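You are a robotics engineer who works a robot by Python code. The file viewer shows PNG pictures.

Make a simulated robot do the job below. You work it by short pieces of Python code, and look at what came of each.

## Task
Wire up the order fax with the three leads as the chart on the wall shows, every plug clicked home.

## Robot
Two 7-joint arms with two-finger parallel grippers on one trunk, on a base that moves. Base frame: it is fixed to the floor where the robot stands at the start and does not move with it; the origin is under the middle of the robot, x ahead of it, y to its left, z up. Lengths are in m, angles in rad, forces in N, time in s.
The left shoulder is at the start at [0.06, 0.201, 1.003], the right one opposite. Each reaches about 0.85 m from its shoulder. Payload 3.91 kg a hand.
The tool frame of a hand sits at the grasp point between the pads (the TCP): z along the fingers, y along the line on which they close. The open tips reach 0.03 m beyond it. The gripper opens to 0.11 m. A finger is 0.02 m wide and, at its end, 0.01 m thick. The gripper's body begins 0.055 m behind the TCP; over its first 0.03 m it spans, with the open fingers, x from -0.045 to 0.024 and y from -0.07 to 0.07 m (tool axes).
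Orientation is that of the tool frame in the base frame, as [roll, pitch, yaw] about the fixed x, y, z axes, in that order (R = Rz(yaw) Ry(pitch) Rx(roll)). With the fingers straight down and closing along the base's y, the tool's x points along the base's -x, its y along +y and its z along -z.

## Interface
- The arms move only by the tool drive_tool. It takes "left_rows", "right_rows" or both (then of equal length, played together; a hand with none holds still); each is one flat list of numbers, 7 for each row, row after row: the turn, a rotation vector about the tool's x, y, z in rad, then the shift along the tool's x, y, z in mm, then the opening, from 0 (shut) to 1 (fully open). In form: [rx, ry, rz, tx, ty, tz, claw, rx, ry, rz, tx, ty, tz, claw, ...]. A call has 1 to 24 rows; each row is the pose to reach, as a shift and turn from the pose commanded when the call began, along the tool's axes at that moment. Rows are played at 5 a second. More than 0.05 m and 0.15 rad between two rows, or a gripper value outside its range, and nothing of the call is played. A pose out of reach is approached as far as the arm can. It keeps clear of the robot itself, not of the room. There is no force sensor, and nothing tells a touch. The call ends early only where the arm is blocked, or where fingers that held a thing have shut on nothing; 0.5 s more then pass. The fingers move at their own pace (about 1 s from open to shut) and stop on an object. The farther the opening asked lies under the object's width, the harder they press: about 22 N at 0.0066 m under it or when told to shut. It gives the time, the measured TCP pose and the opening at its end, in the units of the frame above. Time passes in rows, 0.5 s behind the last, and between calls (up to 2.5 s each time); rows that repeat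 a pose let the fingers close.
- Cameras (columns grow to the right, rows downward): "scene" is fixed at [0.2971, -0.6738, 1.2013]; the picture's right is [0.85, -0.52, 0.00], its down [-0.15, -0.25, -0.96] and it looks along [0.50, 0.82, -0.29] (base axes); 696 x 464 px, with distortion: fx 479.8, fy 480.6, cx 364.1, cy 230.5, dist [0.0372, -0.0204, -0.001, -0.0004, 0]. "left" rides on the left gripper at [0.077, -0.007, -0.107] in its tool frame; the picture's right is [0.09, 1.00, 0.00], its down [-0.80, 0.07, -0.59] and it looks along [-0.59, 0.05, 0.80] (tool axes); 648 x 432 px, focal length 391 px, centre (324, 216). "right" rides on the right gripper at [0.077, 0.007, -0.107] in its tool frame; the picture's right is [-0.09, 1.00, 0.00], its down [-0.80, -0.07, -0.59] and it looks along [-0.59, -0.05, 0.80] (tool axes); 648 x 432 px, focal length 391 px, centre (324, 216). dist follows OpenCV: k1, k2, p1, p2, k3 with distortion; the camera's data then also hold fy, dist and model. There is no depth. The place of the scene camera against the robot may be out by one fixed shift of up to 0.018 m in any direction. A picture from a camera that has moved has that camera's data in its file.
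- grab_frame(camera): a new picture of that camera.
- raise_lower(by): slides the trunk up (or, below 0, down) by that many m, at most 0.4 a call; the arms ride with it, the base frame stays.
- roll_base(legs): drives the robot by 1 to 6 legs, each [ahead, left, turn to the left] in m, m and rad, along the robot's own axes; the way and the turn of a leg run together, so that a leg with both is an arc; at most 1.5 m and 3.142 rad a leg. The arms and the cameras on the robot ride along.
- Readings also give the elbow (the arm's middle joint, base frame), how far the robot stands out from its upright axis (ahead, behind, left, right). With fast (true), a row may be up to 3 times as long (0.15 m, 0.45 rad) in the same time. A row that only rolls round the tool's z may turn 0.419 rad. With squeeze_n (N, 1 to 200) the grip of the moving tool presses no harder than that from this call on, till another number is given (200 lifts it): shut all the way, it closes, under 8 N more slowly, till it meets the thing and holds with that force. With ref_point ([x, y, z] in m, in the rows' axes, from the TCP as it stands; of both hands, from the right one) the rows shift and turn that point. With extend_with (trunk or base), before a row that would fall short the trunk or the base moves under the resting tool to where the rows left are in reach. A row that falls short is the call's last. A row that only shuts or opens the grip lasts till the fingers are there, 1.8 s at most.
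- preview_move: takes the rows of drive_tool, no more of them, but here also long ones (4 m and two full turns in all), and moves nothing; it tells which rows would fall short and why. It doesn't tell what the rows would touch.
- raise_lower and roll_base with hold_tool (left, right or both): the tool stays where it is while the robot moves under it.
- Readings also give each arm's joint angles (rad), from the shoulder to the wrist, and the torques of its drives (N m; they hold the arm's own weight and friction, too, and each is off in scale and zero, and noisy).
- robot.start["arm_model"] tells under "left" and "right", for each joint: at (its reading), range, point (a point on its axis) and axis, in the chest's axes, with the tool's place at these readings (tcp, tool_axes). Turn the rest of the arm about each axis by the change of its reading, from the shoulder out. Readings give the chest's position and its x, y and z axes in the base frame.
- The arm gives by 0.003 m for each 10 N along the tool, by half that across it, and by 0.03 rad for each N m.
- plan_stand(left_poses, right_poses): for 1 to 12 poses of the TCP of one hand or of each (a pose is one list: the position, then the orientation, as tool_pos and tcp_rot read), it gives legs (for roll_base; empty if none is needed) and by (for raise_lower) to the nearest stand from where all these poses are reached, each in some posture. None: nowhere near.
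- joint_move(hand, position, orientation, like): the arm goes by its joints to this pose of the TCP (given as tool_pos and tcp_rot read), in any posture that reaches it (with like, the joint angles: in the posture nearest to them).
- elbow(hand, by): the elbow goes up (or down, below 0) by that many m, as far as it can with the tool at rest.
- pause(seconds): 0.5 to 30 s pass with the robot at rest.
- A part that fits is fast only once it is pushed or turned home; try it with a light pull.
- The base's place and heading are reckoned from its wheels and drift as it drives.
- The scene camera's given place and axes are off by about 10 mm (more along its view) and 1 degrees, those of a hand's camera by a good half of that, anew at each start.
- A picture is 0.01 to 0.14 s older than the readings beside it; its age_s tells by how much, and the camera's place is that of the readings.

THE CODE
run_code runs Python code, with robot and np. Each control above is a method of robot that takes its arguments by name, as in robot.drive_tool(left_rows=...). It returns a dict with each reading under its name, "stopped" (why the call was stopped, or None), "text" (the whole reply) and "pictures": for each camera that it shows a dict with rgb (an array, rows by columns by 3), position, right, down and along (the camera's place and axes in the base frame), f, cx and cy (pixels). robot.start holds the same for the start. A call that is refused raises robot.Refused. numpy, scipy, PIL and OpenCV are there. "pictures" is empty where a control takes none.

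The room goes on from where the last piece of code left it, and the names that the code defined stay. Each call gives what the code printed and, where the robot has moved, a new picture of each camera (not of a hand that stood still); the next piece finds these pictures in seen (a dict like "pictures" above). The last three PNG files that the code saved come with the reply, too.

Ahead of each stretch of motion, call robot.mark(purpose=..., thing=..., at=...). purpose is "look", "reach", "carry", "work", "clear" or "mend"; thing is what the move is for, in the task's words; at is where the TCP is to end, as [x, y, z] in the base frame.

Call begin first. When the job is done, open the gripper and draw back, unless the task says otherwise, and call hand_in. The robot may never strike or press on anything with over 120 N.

Request:
begin()

```text
The code runs in /workdir/runs/start0.
time: 0.0
left_tool_pos: [0.3742, 0.2964, 1.09]
left_tcp_rot: [3.141, -0.001, 3.141]
left_finger_gap: 0.1101
left_joint angles: [-0.023, 0.009, 0.012, 1.658, -0.351, 1.492, 0.068]
left_joint torques: [-2.61, -5.76, 2.08, -6.4, -0.02, 0.03, 0.12]
left_elbow: [0.063, 0.3179, 1.3201]
right_tool_pos: [0.4398, -0.0685, 1.158]
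right_tcp_rot: [-3.141, -0.001, -3.141]
right_finger_gap: 0.11
right_joint angles: [-0.935, 0.476, -0.574, 1.183, -0.07, 1.686, 0.393]
right_joint torques: [-3.63, -7.72, 0.13, -6.21, 0.04, -0.1, -0.05]
right_elbow: [0.1525, -0.1869, 1.326]
trunk travel left (down, up): [-0.447, 0.143]
robot x, y, heading: [0.0017, -0.0001, -0.002]
stands out: [0.489, 0.287, 0.38, 0.298]
chest position: [0.0018, 0.0009, 1.0035]
chest axes: [[1.0, 0.0, -0.0014], [0.0, 1.0, -0.0006], [0.0014, 0.0006, 1.0]]
at 0 s; pictures: scene, right, left
```

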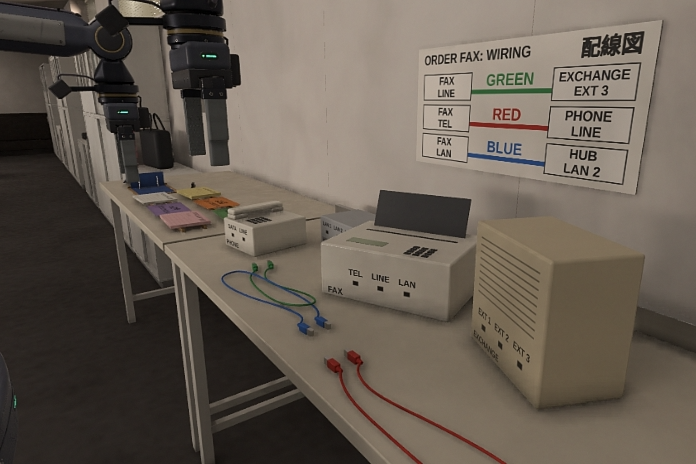

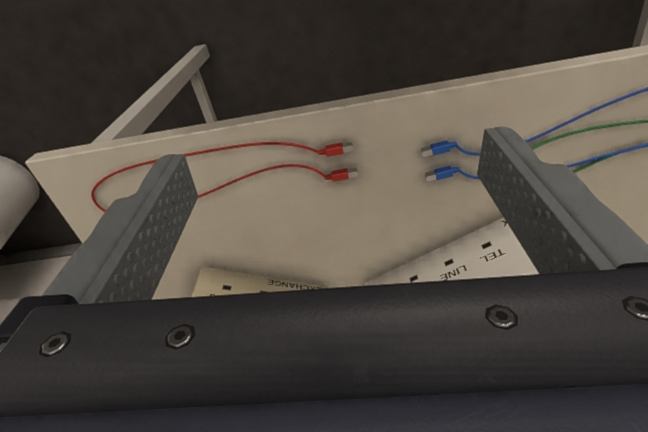

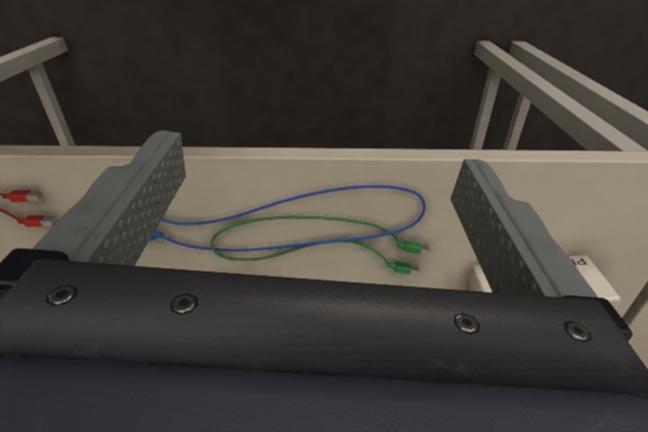

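```python
import cv2, json
from PIL import Image
s=robot.start
print(s.keys())
for k,v in s['pictures'].items():
    print(k,{a:(b if a!='rgb' else b.shape) for a,b in v.items()})
print(s['arm_model'])
def save(img,name,scale=1,box=None):
    im=Image.fromarray(np.asarray(img).astype(np.uint8))
    if box: im=im.crop(box)
    im=im.resize((int(im.width*scale),int(im.height*scale)),Image.BICUBIC)
    im.save(name)
sc=s['pictures']['scene']['rgb']
save(sc,'a.png',5,(200,170,420,350))
save(sc,'b.png',4,(300,180,660,420))
save(sc,'c.png',4,(400,0,680,210))
```

```text
dict_keys(['stopped', 'text', 'time', 'left_tool_pos', 'left_tcp_rot', 'left_finger_gap', 'left_joint angles', 'left_joint torques', 'left_elbow', 'right_tool_pos', 'right_tcp_rot', 'right_finger_gap', 'right_joint angles', 'right_joint torques', 'right_elbow', 'trunk travel left (down, up)', 'robot x, y, heading', 'stands out', 'chest position', 'chest axes', 'pictures', 'arm_model'])
scene {'position': array([ 0.2971, -0.6738,  1.2013]), 'right': array([ 0.8549, -0.5187,  0.    ]), 'down': array([-0.1515, -0.2497, -0.9564]), 'along': array([ 0.4961,  0.8177, -0.2921]), 'f': 479.8, 'cx': 364.1, 'cy': 230.5, 'fy': 480.6, 'dist': array([ 0.0372, -0.0204, -0.001 , -0.0004,  0.    ]), 'model': 'radial', 'age_s': 0.033, 'rgb': (464, 696, 3)}
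right {'position': array([ 0.3623, -0.0612,  1.2654]), 'right': array([ 0.088 ,  0.9961, -0.0014]), 'down': array([ 0.8021, -0.07  ,  0.5932]), 'along': array([ 0.5908, -0.0533, -0.8051]), 'f': 391.1, 'cx': 324.0, 'cy': 216.0, 'age_s': 0.027, 'rgb': (432, 648, 3)}
left {'position': array([0.2983, 0.2892, 1.1975]), 'right': array([-0.089 ,  0.996 ,  0.0013]), 'down': array([0.8018, 0.0709, 0.5934]), 'along': array([ 0.5909,  0.0538, -0.8049]), 'f': 391.1, 'cx': 324.0, 'cy': 216.0, 'age_s': 0.049, 'rgb': (432, 648, 3)}
{'left': {'at': [-0.02321, 0.00942, 0.01274, 1.65876, -0.35099, 1.49156, 0.0672], 'range': [[-2.25147, 2.25147], [-1.46608, 2.05949], [-2.56563, 2.56563], [0.03491, 2.6529], [-2.86234, 2.86234], [-2.00713, 2.00713], [-3.00197, 3.00197]], 'point': [[0.0588, 0.1457, -0.1508], [0.0586, 0.2008, 0.0004], [0.0594, 0.2355, 0.0957], [0.0613, 0.3164, 0.318], [0.1607, 0.3097, 0.3103], [0.3717, 0.2956, 0.2938], [0.3718, 0.2956, 0.2238]], 'axis': [[-0.0013, 0.3423, 0.9396], [0.0238, 0.9393, -0.3422], [-0.008, -0.3421, -0.9396], [0.0364, 0.9389, -0.3422], [-0.9948, 0.0669, 0.0776], [0.0671, 0.9977, 0.0007], [-0.0017, -0.0006, 1.0]], 'slides': [False, False, False, False, False, False, False], 'tcp': [0.372, 0.2957, 0.0888], 'tool_axes': [[-1.0, 0.0, -0.0017], [-0.0001, 1.0, 0.0006], [0.0017, 0.0006, -1.0]]}, 'right': {'at': [-0.93497, 0.477, -0.57439, 1.18316, -0.07051, 1.68669, 0.39252], 'range': [[-2.25147, 2.25147], [-1.46608, 2.05949], [-2.56563, 2.56563], [0.03491, 2.6529], [-2.86234, 2.86234], [-2.00713, 2.00713], [-3.00197, 3.00197]], 'point': [[0.0588, -0.1467, -0.151], [0.0586, -0.202, 0.0002], [0.0861, -0.1978, 0.0977], [0.1503, -0.1879, 0.3252], [0.2419, -0.15, 0.3369], [0.4366, -0.0695, 0.3619], [0.4368, -0.0695, 0.2919]], 'axis': [[0.0013, 0.3435, -0.9392],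 [-0.8049, 0.5577, 0.2029], [0.2713, 0.0418, 0.9616], [-0.3889, 0.9187, 0.0698], [0.9177, 0.3795, 0.1177], [-0.3821, 0.9241, -0.0002], [0.0019, 0.0006, -1.0]], 'slides': [False, False, False, False, False, False, False], 'tcp': [0.437, -0.0694, 0.1569], 'tool_axes': [[-1.0, 0.0004, -0.0019], [0.0004, 1.0, 0.0006], [0.0019, 0.0006, -1.0]]}}
at 0 s; pictures: a.png, b.png, c.png
```

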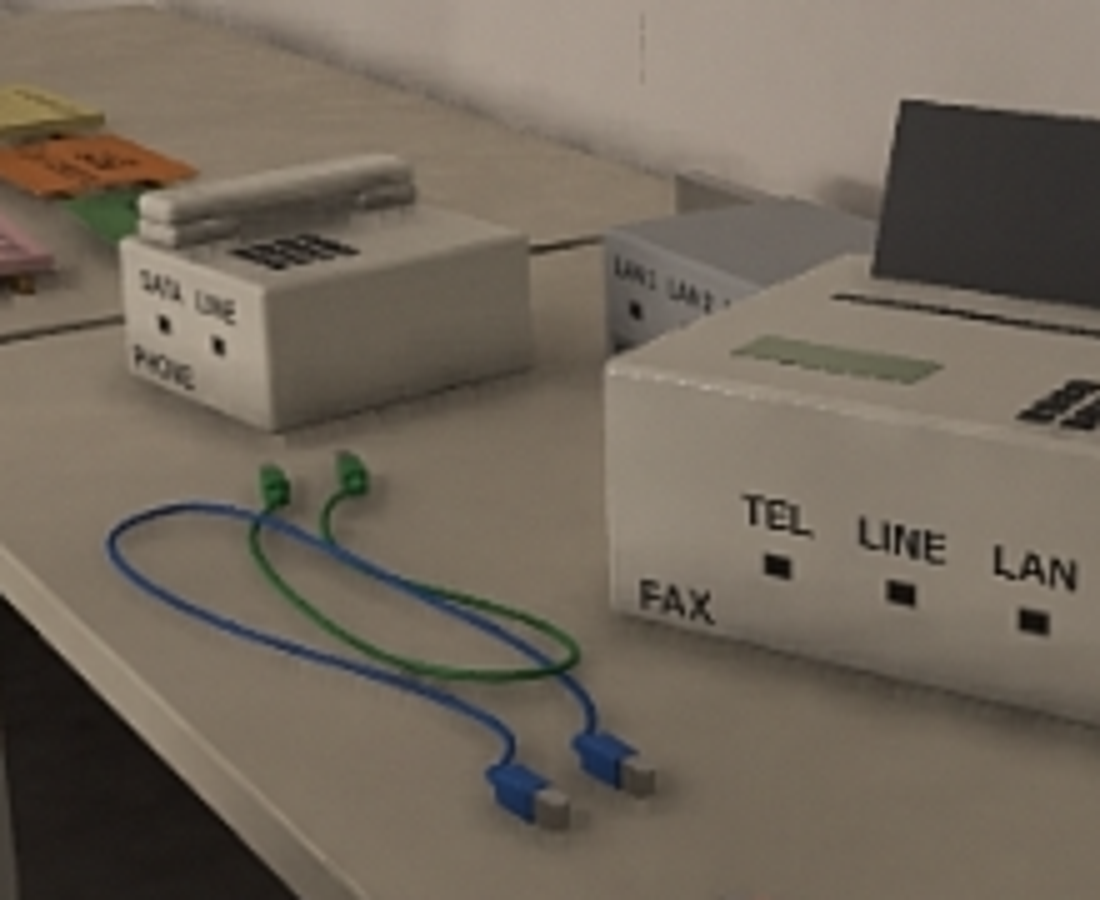

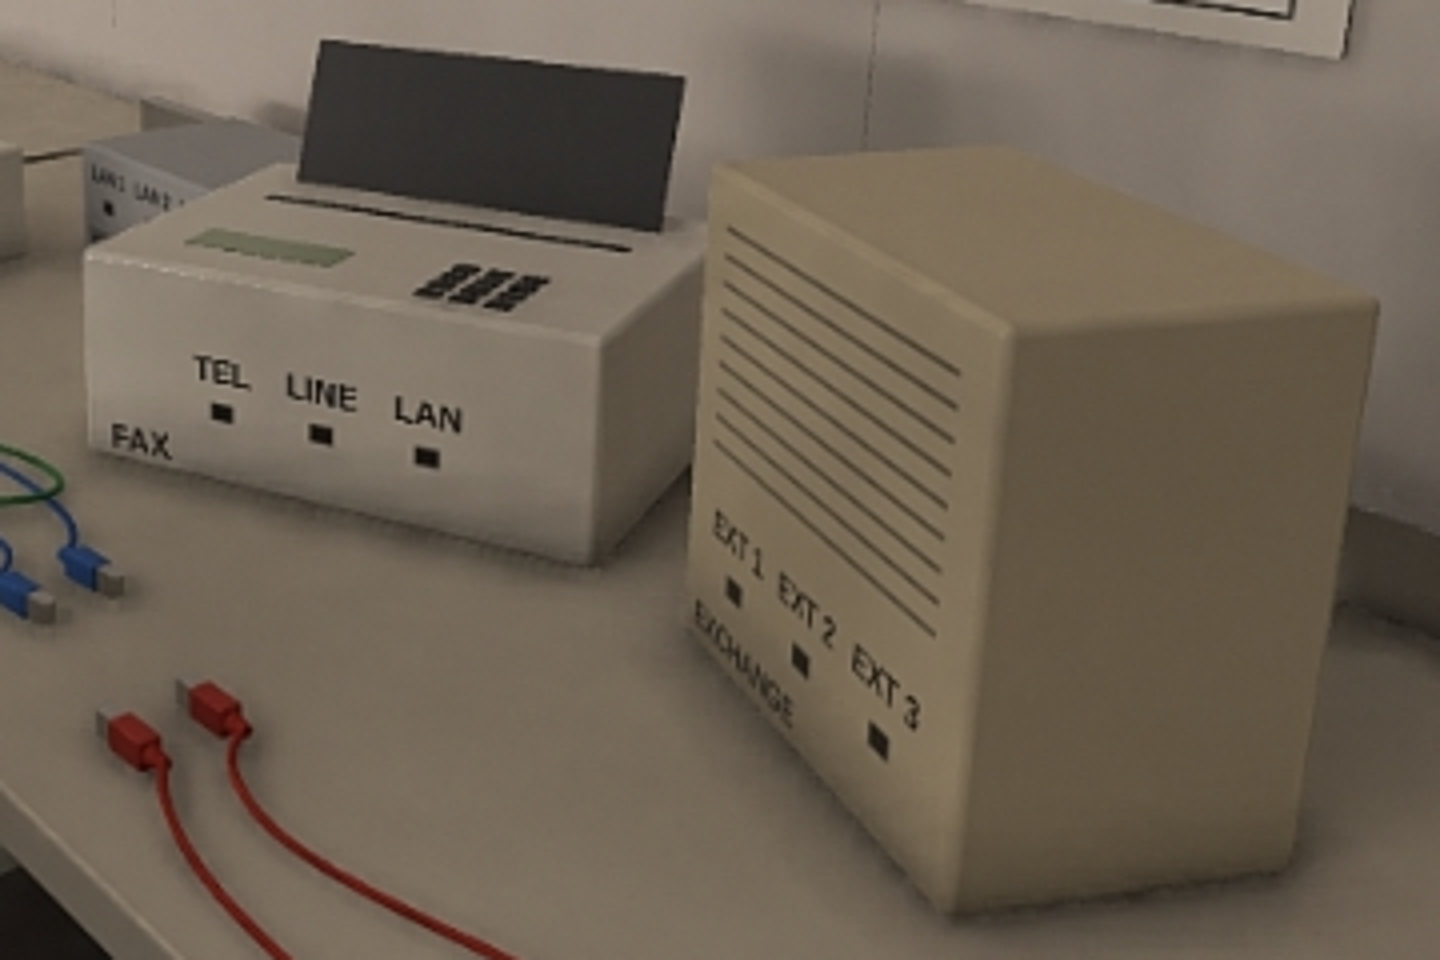

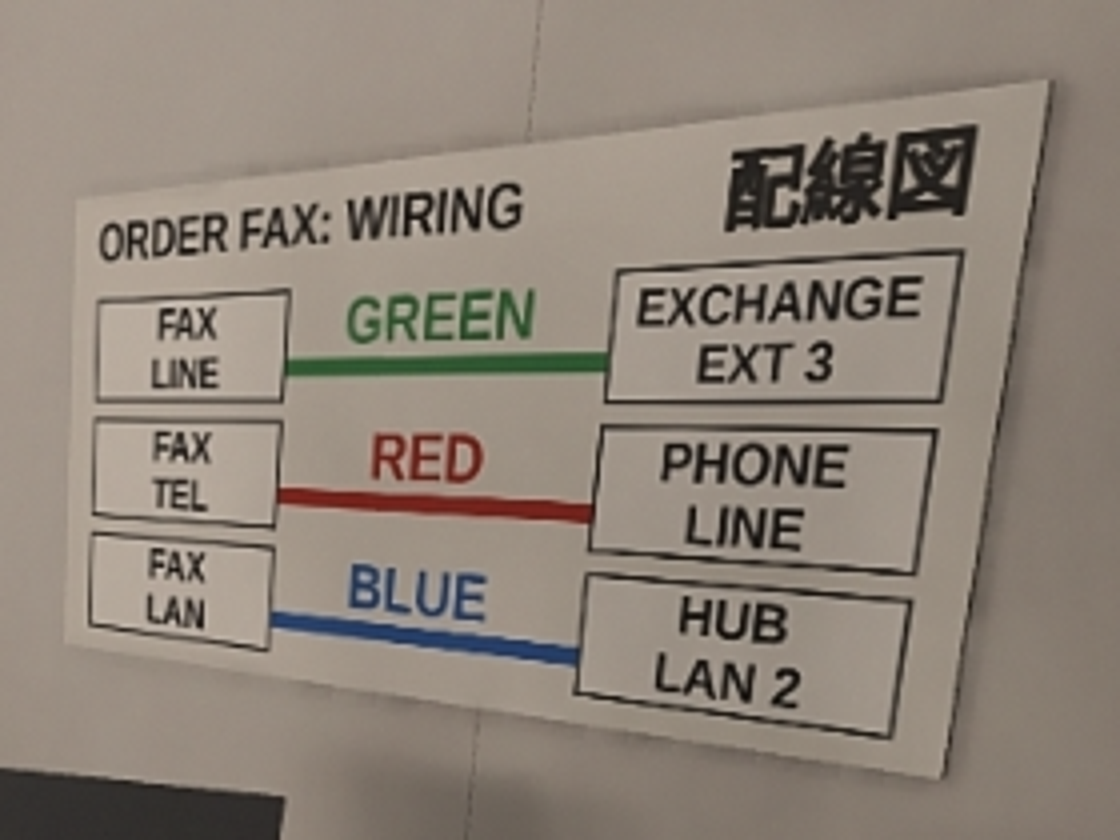

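```python
P0=s['pictures']
save(P0['right']['rgb'],'a.png',5,(290,110,540,300))
save(P0['left']['rgb'],'b.png',4,(130,160,480,300))
save(P0['right']['rgb'],'c.png',4,(20,120,380,320))
```

```text
at 0 s; pictures: a.png, b.png, c.png
```

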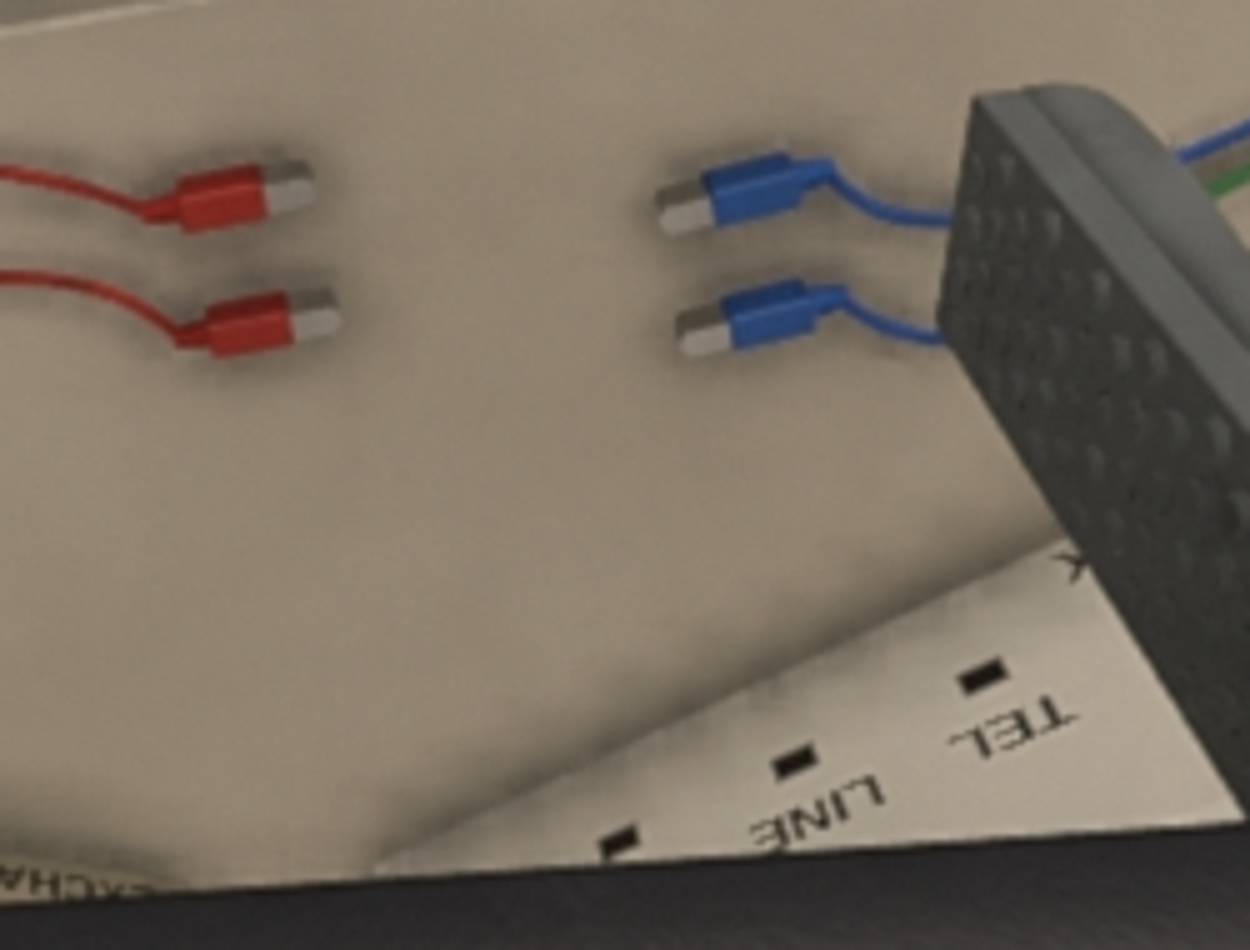

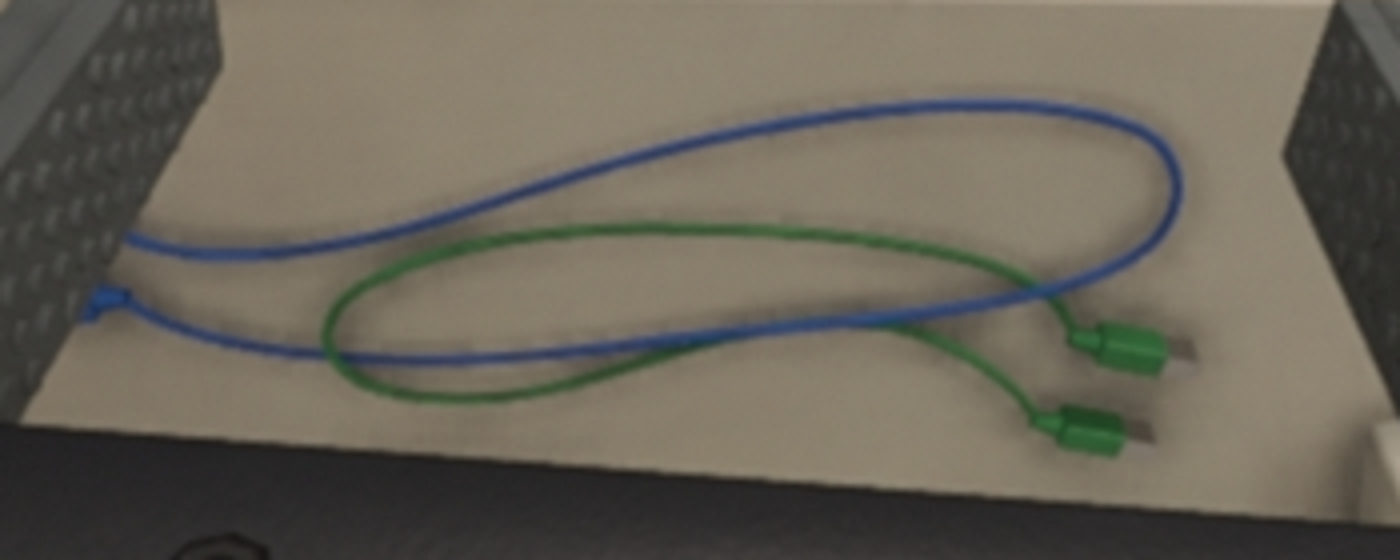

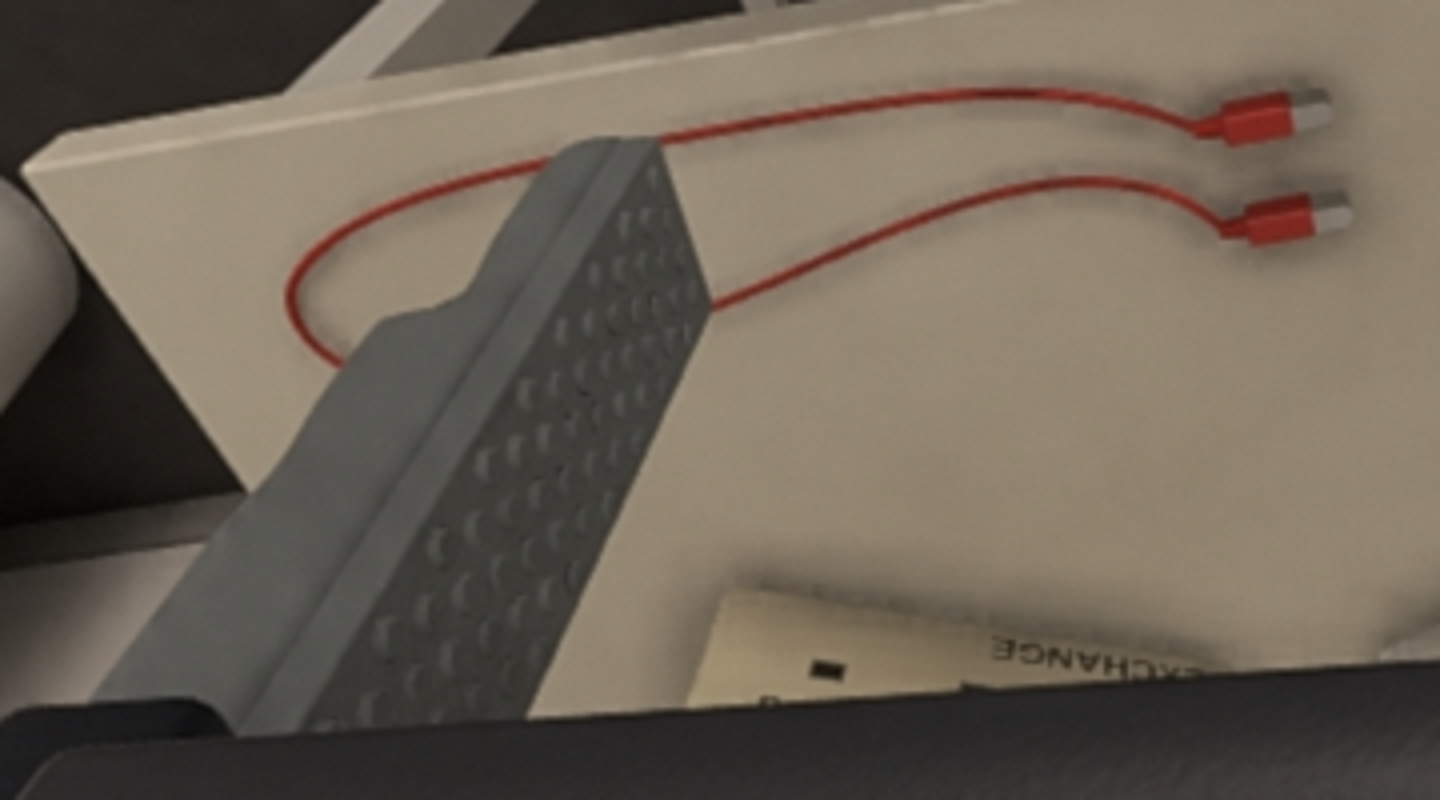

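```python
from scipy.spatial.transform import Rotation as Rot
np.set_printoptions(precision=4,suppress=True,linewidth=150)
def Rcam(c): return np.stack([c['right'],c['down'],c['along']],1)
def ray(c,uv):
    u,v=uv
    fy=c.get('fy',c['f'])
    if 'dist' in c:
        K=np.array([[c['f'],0,c['cx']],[0,fy,c['cy']],[0,0,1.]])
        x,y=cv2.undistortPoints(np.array([[[u,v]]],float),K,np.array(c['dist'],float))[0,0]
    else: x,y=(u-c['cx'])/c['f'],(v-c['cy'])/fy
    d=Rcam(c)@np.array([x,y,1.]); return np.array(c['position'],float),d/np.linalg.norm(d)
def proj(c,p):
    q=(np.atleast_2d(p)-c['position'])@Rcam(c)
    x,y=q[:,0]/q[:,2],q[:,1]/q[:,2]
    if 'dist' in c:
        k1,k2,p1,p2,k3=c['dist']; r2=x*x+y*y; f=1+k1*r2+k2*r2**2+k3*r2**3
        x,y=x*f+2*p1*x*y+p2*(r2+2*x*x), y*f+p1*(r2+2*y*y)+2*p2*x*y
    return np.squeeze(np.stack([c['cx']+c['f']*x,c['cy']+c.get('fy',c['f'])*y],1))
def tri(*obs):
    A=np.zeros((3,3));b=np.zeros(3);rs=[ray(c,uv) for c,uv in obs]
    for o,d in rs:
        M=np.eye(3)-np.outer(d,d);A+=M;b+=M@o
    p=np.linalg.solve(A,b)
    return p,[round(float(np.linalg.norm(np.cross(p-o,d))),4) for o,d in rs]
def onz(c,uv,z):
    o,d=ray(c,uv);return o+d*(z-o[2])/d[2]
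S,Rr,Ll=P0['scene'],P0['right'],P0['left']
A=lambda x,y:(200+x/5,170+y/5)
B=lambda x,y:(300+x/4,180+y/4)
Ra=lambda x,y:(290+x/5,110+y/5)
Lb=lambda x,y:(130+x/4,160+y/4)
Rc=lambda x,y:(20+x/4,120+y/4)
print('TEL',tri((S,B(222,413)),(Rr,Ra(982,676))))
print('LINE',tri((S,B(321,435)),(Rr,Ra(794,762))))
print('LAN',tri((S,B(427,458)),(Rr,Ra(618,842))))
print('EXT3',tri((S,B(878,742)),(Rr,Rc(828,671))))
print('exch corner',tri((S,B(952,915)),(Rr,Rc(728,590))))
print('fax corner',tri((S,B(592,565)),(Rr,Ra(378,860))))
print('red1',tri((S,B(133,740)),(Rr,Ra(222,198))))
print('red2',tri((S,B(215,707)),(Rr,Ra(250,325))))
print('blue1',tri((S,A(522,792)),(Rr,Ra(752,190))))
print('blue2',tri((S,A(607,760)),(Rr,Ra(768,315))))
print('green1',tri((S,A(275,487)),(Ll,Lb(1130,348))))
print('green2',tri((S,A(352,475)),(Ll,Lb(1090,432))))
print('red1 LR',tri((Ll,(20,196)),(Rr,Ra(222,198))))
print('red2 LR',tri((Ll,(33,221.5)),(Rr,Ra(250,325))))
save(P0['left']['rgb'],'a.png',8,(0,170,100,250))
save(P0['left']['rgb'],'b.png',6,(450,230,648,320))
```

```text
TEL (array([0.785 , 0.1597, 0.7901]), [0.0048, 0.0048])
LINE (array([0.8127, 0.1027, 0.7933]), [0.0059, 0.0059])
LAN (array([0.8408, 0.0467, 0.7962]), [0.0065, 0.0065])
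EXT3 (array([ 0.8198, -0.2626,  0.81  ]), [0.0078, 0.0078])
exch corner (array([ 0.8068, -0.3111,  0.7718]), [0.0074, 0.0074])
fax corner (array([ 0.8839, -0.0314,  0.7582]), [0.0052, 0.0052])
red1 (array([ 0.609 , -0.0689,  0.7695]), [0.0031, 0.0031])
red2 (array([ 0.6504, -0.0637,  0.7688]), [0.0035, 0.0035])
blue1 (array([0.6252, 0.0807, 0.7604]), [0.0022, 0.0022])
blue2 (array([0.666 , 0.0892, 0.7596]), [0.0034, 0.0034])
green1 (array([0.6595, 0.4535, 0.7559]), [0.0065, 0.0065])
green2 (array([0.6988, 0.4463, 0.7583]), [0.0079, 0.0079])
red1 LR (array([ 0.6051, -0.0692,  0.7836]), [0.0003, 0.0003])
red2 LR (array([ 0.6431, -0.0642,  0.7869]), [0.0006, 0.0006])
at 0 s; pictures: a.png, b.png
```

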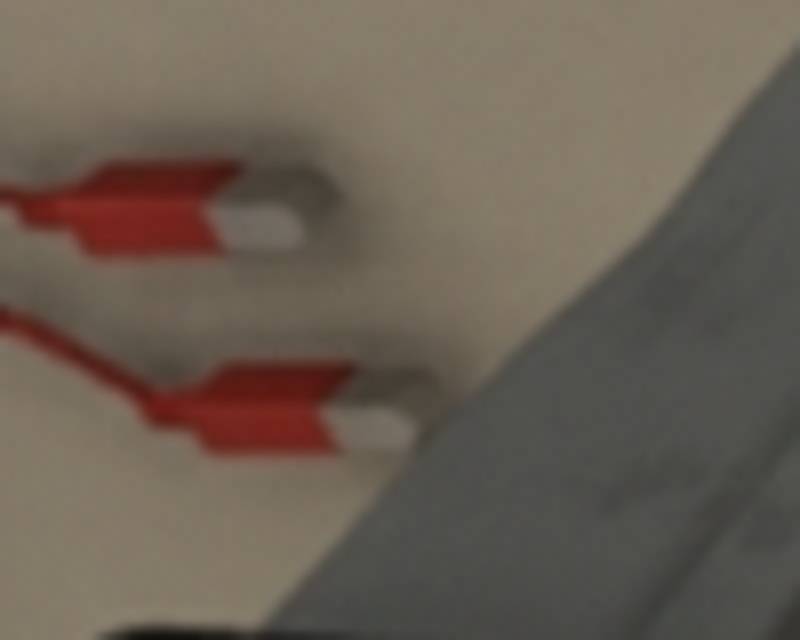

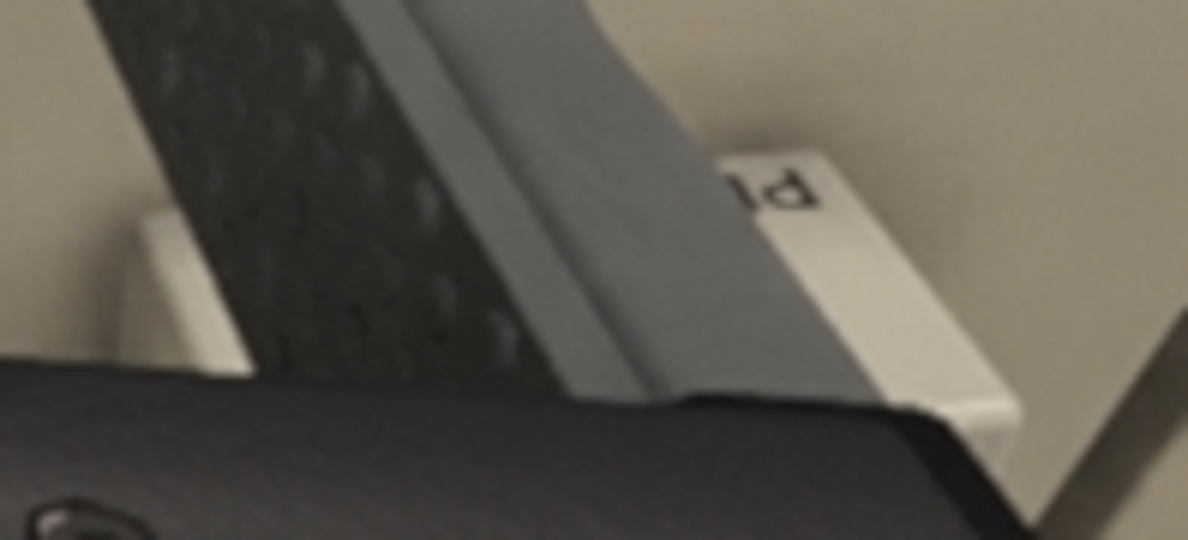

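```python
def grab(cam,n=6):
    ims=[];
    for i in range(n):
        r=robot.grab_frame(camera=cam); c=r['pictures'][cam]; ims.append(c['rgb'].astype(np.float32))
    c=dict(c); c['rgb']=np.mean(ims,0); c['sd']=float(np.std(ims,0).mean()); c['rd']={k:v for k,v in r.items() if k!='pictures'}
    return c
r=robot.grab_frame(camera='right'); print(r['text']); print({k:v for k,v in r['pictures']['right'].items() if k!='rgb'})
V={}
for cam in ['scene','left','right']:
    V[cam+'0']=grab(cam); print(cam,V[cam+'0']['sd'],V[cam+'0']['position'],V[cam+'0']['along'])
def Rtool(rd,h): return Rot.from_euler('xyz',rd[h+'_tcp_rot']).as_matrix()
for h in ['left','right']:
    R=Rtool(s,h);p=np.array(s[h+'_tool_pos']);c=P0[h]
    print(h,R.T@(c['position']-p)); print(R.T@Rcam(c))
    for y in(-.055,.055):
        for x in (.01,-.01): print(x,y,proj(c,p+R@[x,y,.03]))
save(V['right0']['rgb']*1.5,'a.png',2.2)
save(V['left0']['rgb']*1.4,'b.png',2.2)
save(np.clip(V['scene0']['rgb']*1.6,0,255),'c.png',5,(30,0,270,200))
```

```text
taken
{'position': array([ 0.3623, -0.0612,  1.2654]), 'right': array([ 0.088 ,  0.9961, -0.0014]), 'down': array([ 0.8021, -0.07  ,  0.5932]), 'along': array([ 0.5908, -0.0533, -0.8051]), 'f': 391.1, 'cx': 324.0, 'cy': 216.0, 'age_s': 0.027}
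scene 0.6636685132980347 [ 0.2971 -0.6738  1.2013] [ 0.4961  0.8177 -0.2921]
left 1.6376864910125732 [0.2983 0.2892 1.1975] [ 0.5909  0.0538 -0.8049]
right 2.4107775688171387 [ 0.3623 -0.0612  1.2654] [ 0.5908 -0.0533 -0.8051]
left [ 0.076  -0.0072 -0.1074]
[[ 0.0896 -0.8012 -0.5917]
 [ 0.9959  0.0717  0.0537]
 [-0.0006 -0.5942  0.8043]]
0.01 -0.055 [181.3566 130.3322]
-0.01 -0.055 [187.5708 176.162 ]
0.01 0.055 [467.0372 153.8174]
-0.01 0.055 [452.5108 196.3182]
right [ 0.0776  0.0073 -0.1073]
[[-0.0886 -0.8015 -0.5916]
 [ 0.996  -0.0708 -0.0532]
 [ 0.0007 -0.594   0.8045]]
0.01 -0.055 [181.7185 157.5752]
-0.01 -0.055 [196.0668 199.6009]
0.01 0.055 [465.7448 134.6686]
-0.01 0.055 [459.5854 179.9291]
at 0 s; pictures: a.png, b.png, c.png
```

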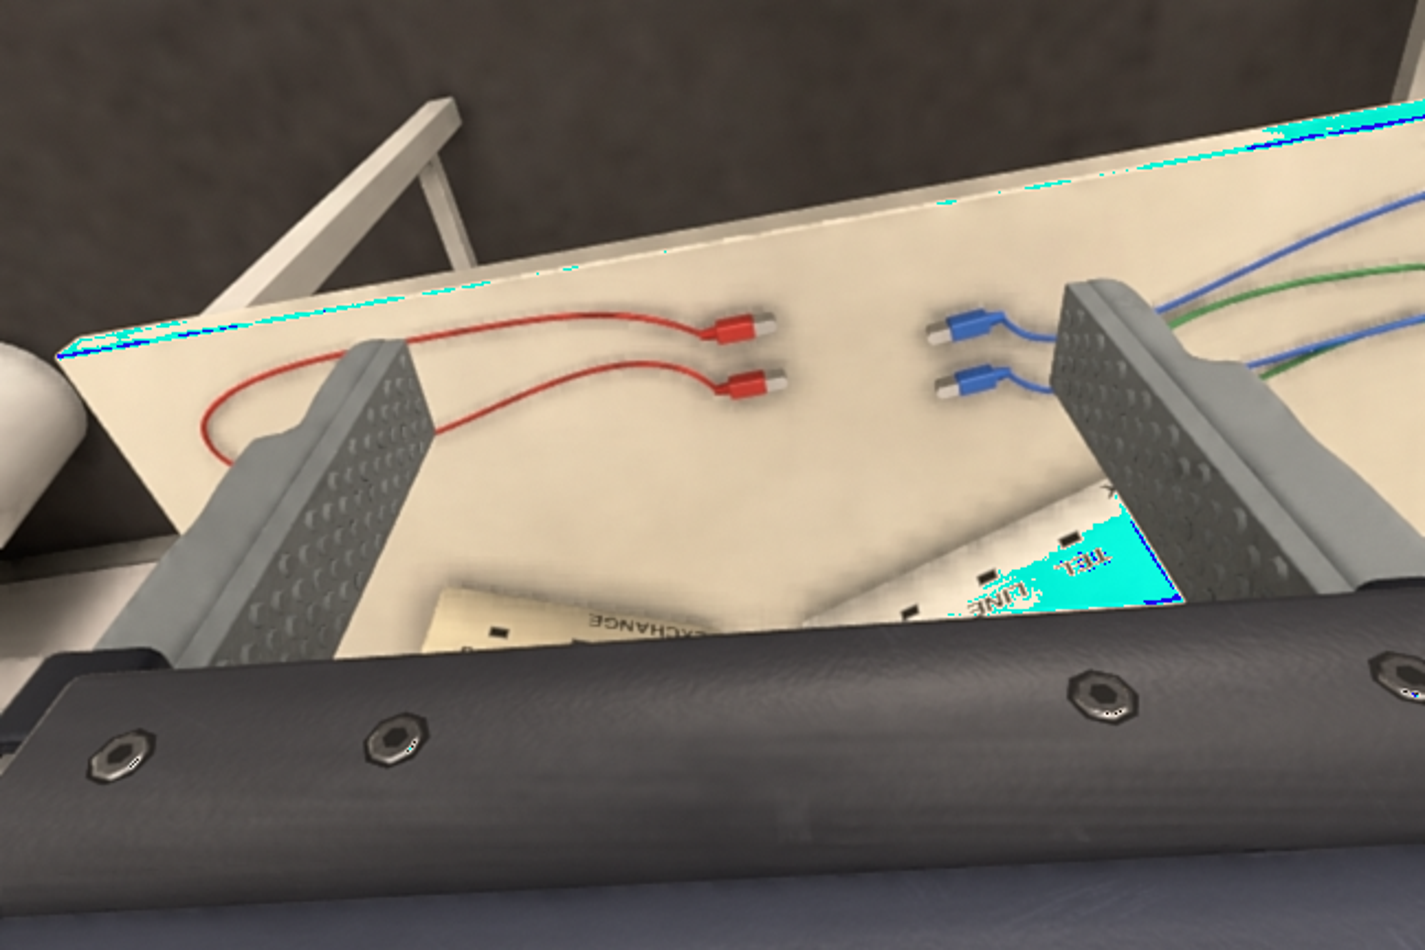

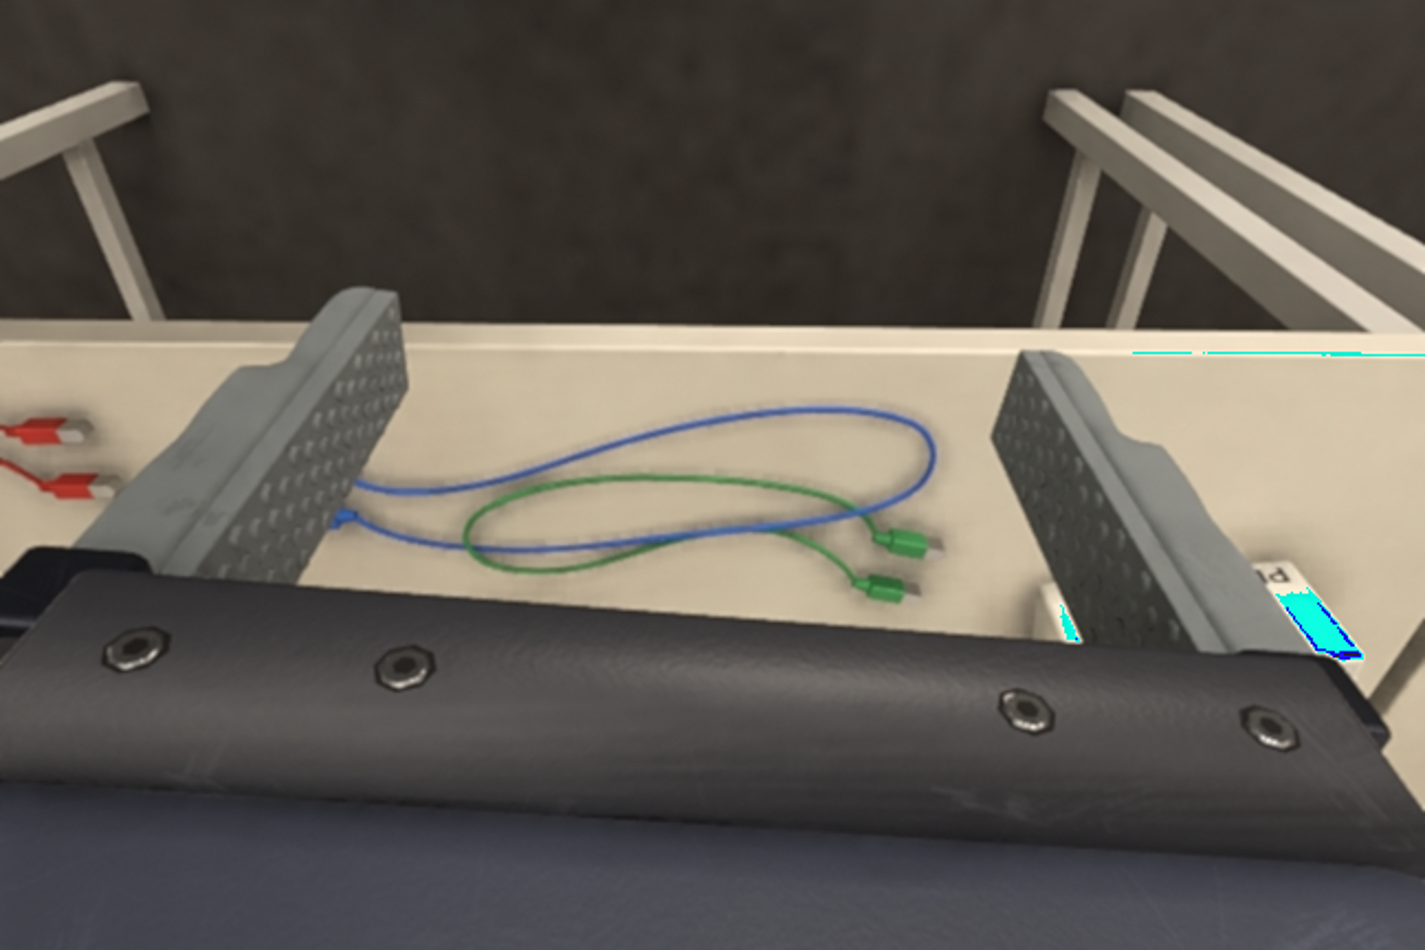

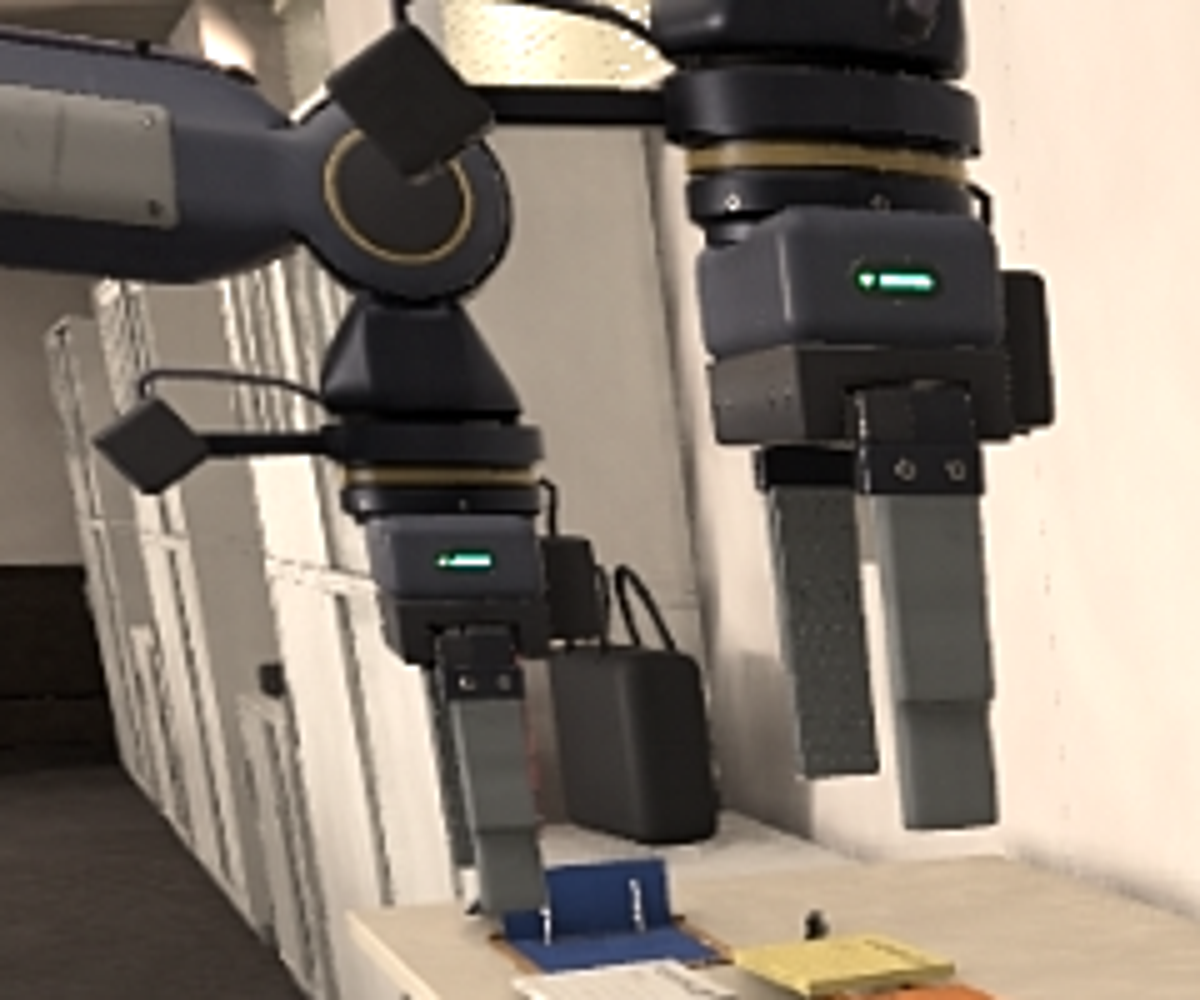

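```python
from PIL import ImageDraw
def zoom(c,box,scale,gain=1.4,pts=None,grid=10,lines=None):
    img=c['rgb'] if isinstance(c,dict) else c
    im=Image.fromarray(np.clip(img*gain,0,255).astype(np.uint8)).crop(box)
    im=im.resize((int(im.width*scale),int(im.height*scale)),Image.BICUBIC)
    d=ImageDraw.Draw(im)
    if grid:
        for x in range(-(-box[0]//grid)*grid,box[2],grid):
            X=(x-box[0])*scale; d.line([X,0,X,6],fill=(255,255,0)); d.text((X+2,6),str(x),fill=(255,255,0))
        for y in range(-(-box[1]//grid)*grid,box[3],grid):
            Y=(y-box[1])*scale; d.line([0,Y,6,Y],fill=(255,255,0)); d.text((8,Y-4),str(y),fill=(255,255,0))
    T=lambda p:((p[0]-box[0])*scale,(p[1]-box[1])*scale)
    if pts is not None:
        for p in np.atleast_2d(pts):
            X,Y=T(p); d.line([X-4,Y,X+4,Y],fill=(255,0,255)); d.line([X,Y-4,X,Y+4],fill=(255,0,255))
    if lines is not None:
        for a,b in lines: d.line([*T(a),*T(b)],fill=(0,255,255))
    return im
def mosaic(ims,cols,name):
    w=max(i.width for i in ims);h=max(i.height for i in ims);rows=-(-len(ims)//cols)
    M=Image.new('RGB',(w*cols,h*rows))
    for k,i in enumerate(ims): M.paste(i,((k%cols)*w,(k//cols)*h))
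    M.save(name)
from scipy.ndimage import map_coordinates, gaussian_filter
def edge(c,a,b,w=3,n=20):
    # subpixel edge points near the segment a-b
    g=c['rgb'].astype(float); a=np.array(a,float);b=np.array(b,float)
    t=(b-a)/np.linalg.norm(b-a); nn=np.array([-t[1],t[0]]); out=[]
    ss=np.arange(-w,w+.01,.1)
    for f in np.linspace(0,1,n):
        p=a+(b-a)*f; q=p+ss[:,None]*nn
        pr=np.stack([map_coordinates(g[...,k],[q[:,1]-.5,q[:,0]-.5],order=1) for k in range(3)],1)
        d=np.linalg.norm(pr[10:]-pr[:-10],axis=1); sm=ss[5:-5]; i=d.argmax()
        m=(abs(sm-sm[i])<1.5); ww=np.clip(d-0.4*d[i],0,None)*m
        out.append(p+nn*(ww@sm)/ww.sum())
    return np.array(out)
def fitline(P):
    m=P.mean(0);u,s_,vt=np.linalg.svd(P-m);n=vt[1];r=(P-m)@n
    k=abs(r)<max(2*np.median(abs(r))*1.5,.1);P=P[k];m=P.mean(0);n=np.linalg.svd(P-m)[2][1]
    return np.r_[n,-n@m]
def isect(l1,l2):
    p=np.cross(l1,l2);return p[:2]/p[2]
def EL(c,a,b,w=3,n=20,tr=.12):
    a=np.array(a,float);b=np.array(b,float)
    return fitline(edge(c,a+(b-a)*tr,b-(b-a)*tr,w,n))
R0,L0,S0=V['right0'],V['left0'],V['scene0']
mosaic([zoom(R0,(150,140,220,220),8),zoom(R0,(465,115,535,195),8)],2,'a.png')
mosaic([zoom(L0,(140,120,210,200),8),zoom(L0,(440,145,510,225),8)],2,'b.png')
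mosaic([zoom(S0,(175,125,245,175),10),zoom(S0,(100,145,170,195),10)],2,'c.png')
```

```text
at 0 s; pictures: a.png, b.png, c.png
```

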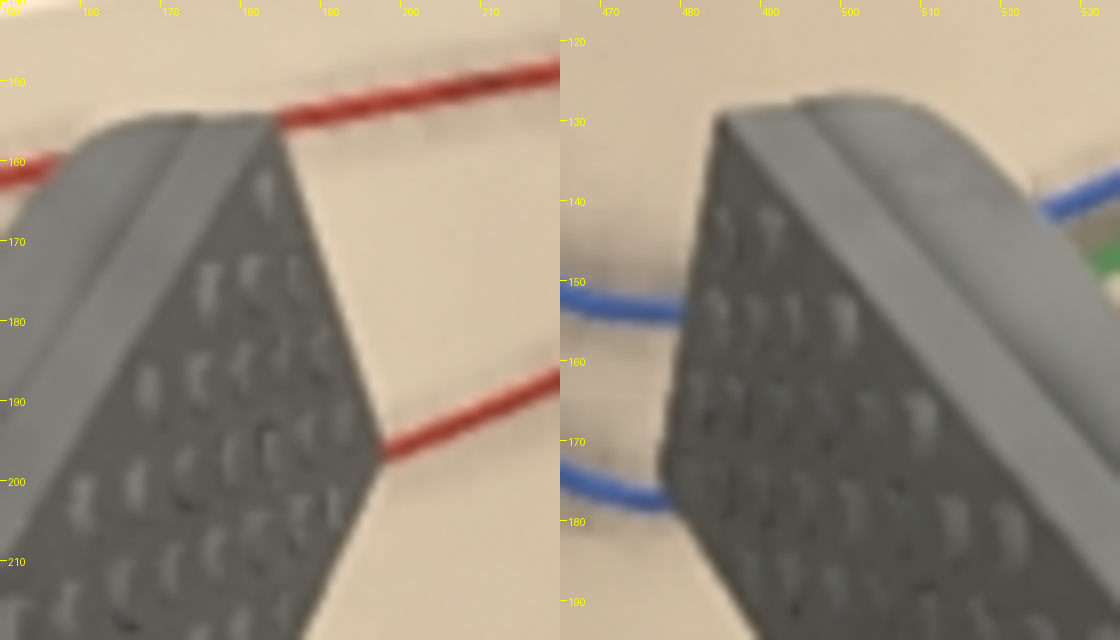

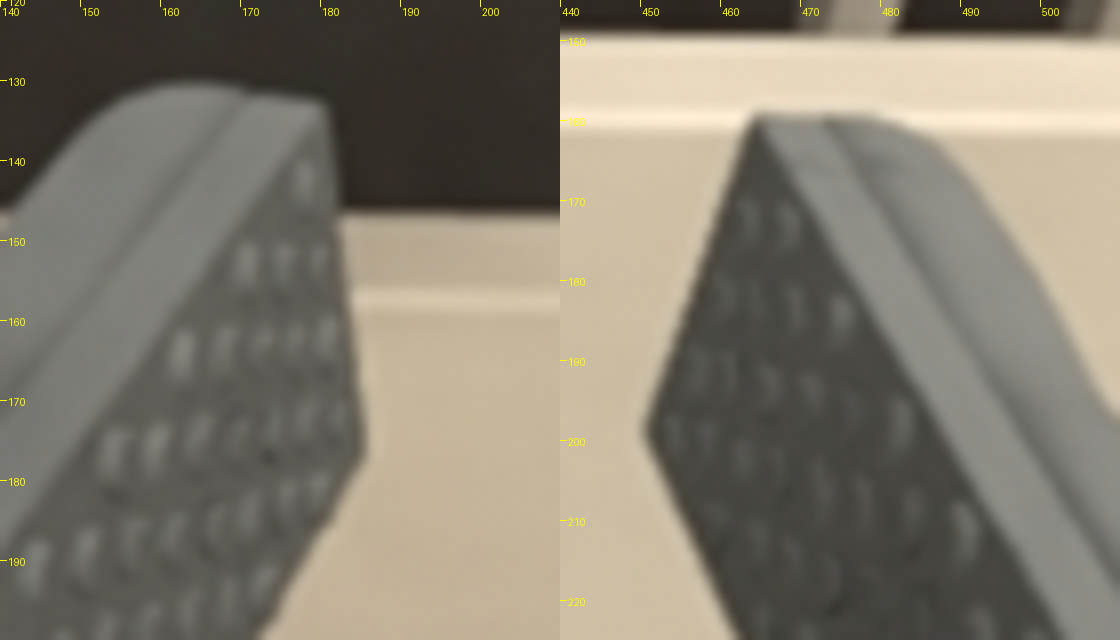

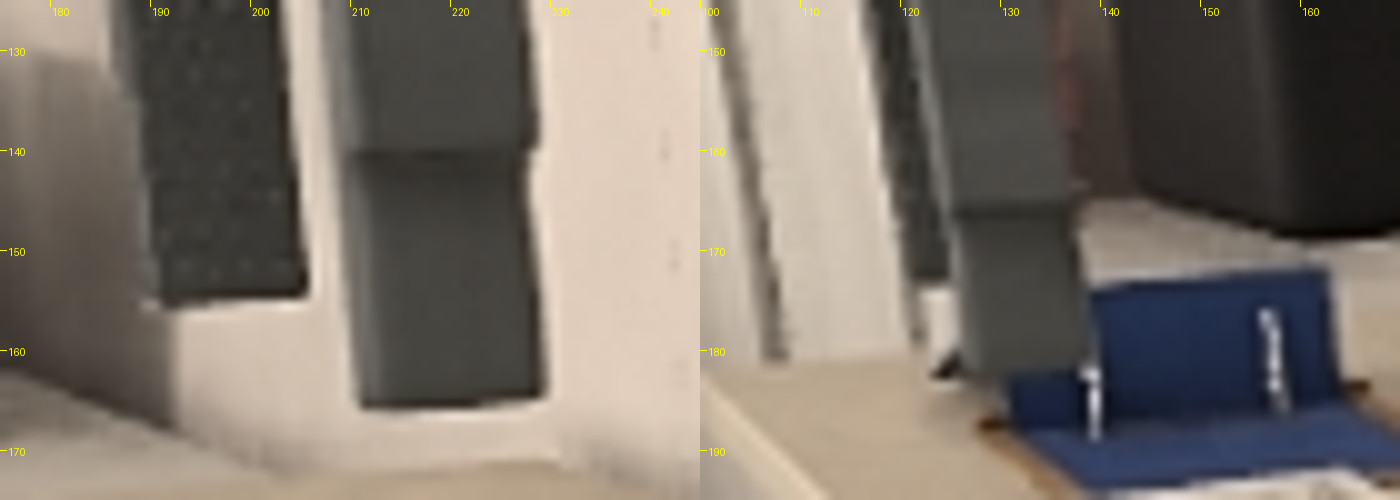

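```python
from scipy.optimize import least_squares
def orth(M):
    u,_,vt=np.linalg.svd(M);return u@vt
M0={'left':(orth(np.array([[0.089,-0.8013,-0.5917],[0.996,0.0713,0.0535],[-0.0006,-0.5941,0.8044]])),np.array([0.0768,-0.00725,-0.1073])),
    'right':(orth(np.array([[-0.089,-0.8013,-0.5917],[0.996,-0.0713,-0.0535],[0.0006,-0.5941,0.8044]])),np.array([0.0768,0.00725,-0.1073]))}
def mount(h,x): return M0[h][0]@Rot.from_rotvec(x[:3]).as_matrix(), M0[h][1]+x[3:6]
def mkcam(R,p,base=None):
    c=dict(base) if base else dict(f=391.1,cx=324.,cy=216.)
    c.update(position=p,right=R[:,0],down=R[:,1],along=R[:,2]);return c
FE={'right':{(-1,'tip'):((184.6,154.3),(198,197.3)),(-1,1):((184.6,154.3),(97,300)),(-1,-1):((198,197.3),(152,298)),
             (1,'tip'):((484.7,128.7),(477.4,175)),(1,1):((484.7,128.7),(598,268)),(1,-1):((477.4,175),(538,271))},
    'left':{(-1,'tip'):((181,132.7),(185.8,177)),(-1,1):((181,132.7),(92,261)),(-1,-1):((185.8,177),(136,265)),
             (1,'tip'):((464,159),(450.4,199)),(1,1):((464,159),(545,294)),(1,-1):((450.4,199),(492,291))}}
FP={h:{} for h in FE}
for h in FE:
    for k,(a,b) in FE[h].items():
        a=np.array(a);b=np.array(b);P=edge(V[h+'0'],a+(b-a)*.08,b-(b-a)*.08,3,20);l=fitline(P);r_=P@l[:2]+l[2]
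        Q=P-np.outer(r_,l[:2]);FP[h][k]=Q[[0,-1]];print(h,k,r_.std().round(2))
def fingerres(h,x,hw=.01,zt=.03,g=.055):
    c=mkcam(*mount(h,x));out=[]
    for (sy,k),P in FP[h].items():
        E=[[hw,sy*g,zt],[-hw,sy*g,zt]] if k=='tip' else [[k*hw,sy*g,zt],[k*hw,sy*g,-.03]]
        a,b=proj(c,np.array(E));t=(b-a)/np.linalg.norm(b-a);out+=list((P-a)@[-t[1],t[0]])
    return np.array(out)
def f(x):
    return np.r_[fingerres('left',x[:6],x[12])/.2,fingerres('right',x[6:12],x[12])/.2,x[:3]/.01,x[3:6]/.006,x[6:9]/.01,x[9:12]/.006,(x[12]-.01)/.001]
o=least_squares(f,np.r_[np.zeros(12),.01],x_scale=.01);print(o.x,o.fun[:24]*.2)
print(np.sqrt(np.diag(np.linalg.inv(o.jac.T@o.jac))))
MX={'left':o.x[:6],'right':o.x[6:12]}
def cal(c,h,rd=None):
    rd=rd or c['rd'];R=Rtool(rd,h);p=np.array(rd[h+'_tool_pos']);Rm,pm=mount(h,MX[h]);return mkcam(R@Rm,p+R@pm,c)
Lc,Rc_=cal(L0,'left',s),cal(R0,'right',s)
print('red1 LR',tri((Lc,(20,196)),(Rc_,Ra(222,198))))
print('red2 LR',tri((Lc,(34,221.2)),(Rc_,Ra(250,325))))
print('blue boot',tri((Lc,Lb(128,298)),(Rc_,Ra(845,297))))
print('foot',tri((Lc,(148/2.2,108/2.2)),(Rc_,(462/2.2,124/2.2))))
```

```text
right (-1, 'tip') 0.04
right (-1, 1) 0.47
right (-1, -1) 0.09
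right (1, 'tip') 0.11
right (1, 1) 0.11
right (1, -1) 0.46
left (-1, 'tip') 0.11
left (-1, 1) 0.56
left (-1, -1) 0.66
left (1, 'tip') 0.06
left (1, 1) 0.09
left (1, -1) 0.09
[ 0.0014 -0.0011 -0.0115  0.0003  0.0012 -0.0003  0.0011  0.0059  0.0033 -0.0043 -0.0053  0.0062  0.0095] [-0.2178  0.2448  0.0254 -0.0636 -0.077   0.1195  0.1122 -0.1076  0.0124  0.0341 -0.0586 -0.029  -0.0516  0.0972 -0.0836 -0.0262  0.0075  0.0439
  0.0107  0.0244 -0.1646 -0.0441  0.0762  0.104 ]
[0.0013 0.0016 0.001  0.0001 0.0003 0.0001 0.0012 0.0015 0.0009 0.0001 0.0002 0.0001 0.    ]
red1 LR (array([ 0.6076, -0.0709,  0.7838]), [0.0005, 0.0005])
red2 LR (array([ 0.6468, -0.0659,  0.7848]), [0.0004, 0.0004])
blue boot (array([0.654 , 0.0998, 0.783 ]), [0.0005, 0.0005])
foot (array([ 0.6553, -0.44  , -0.0132]), [0.0003, 0.0003])
at 0 s; pictures: none, as the robot has not moved
```

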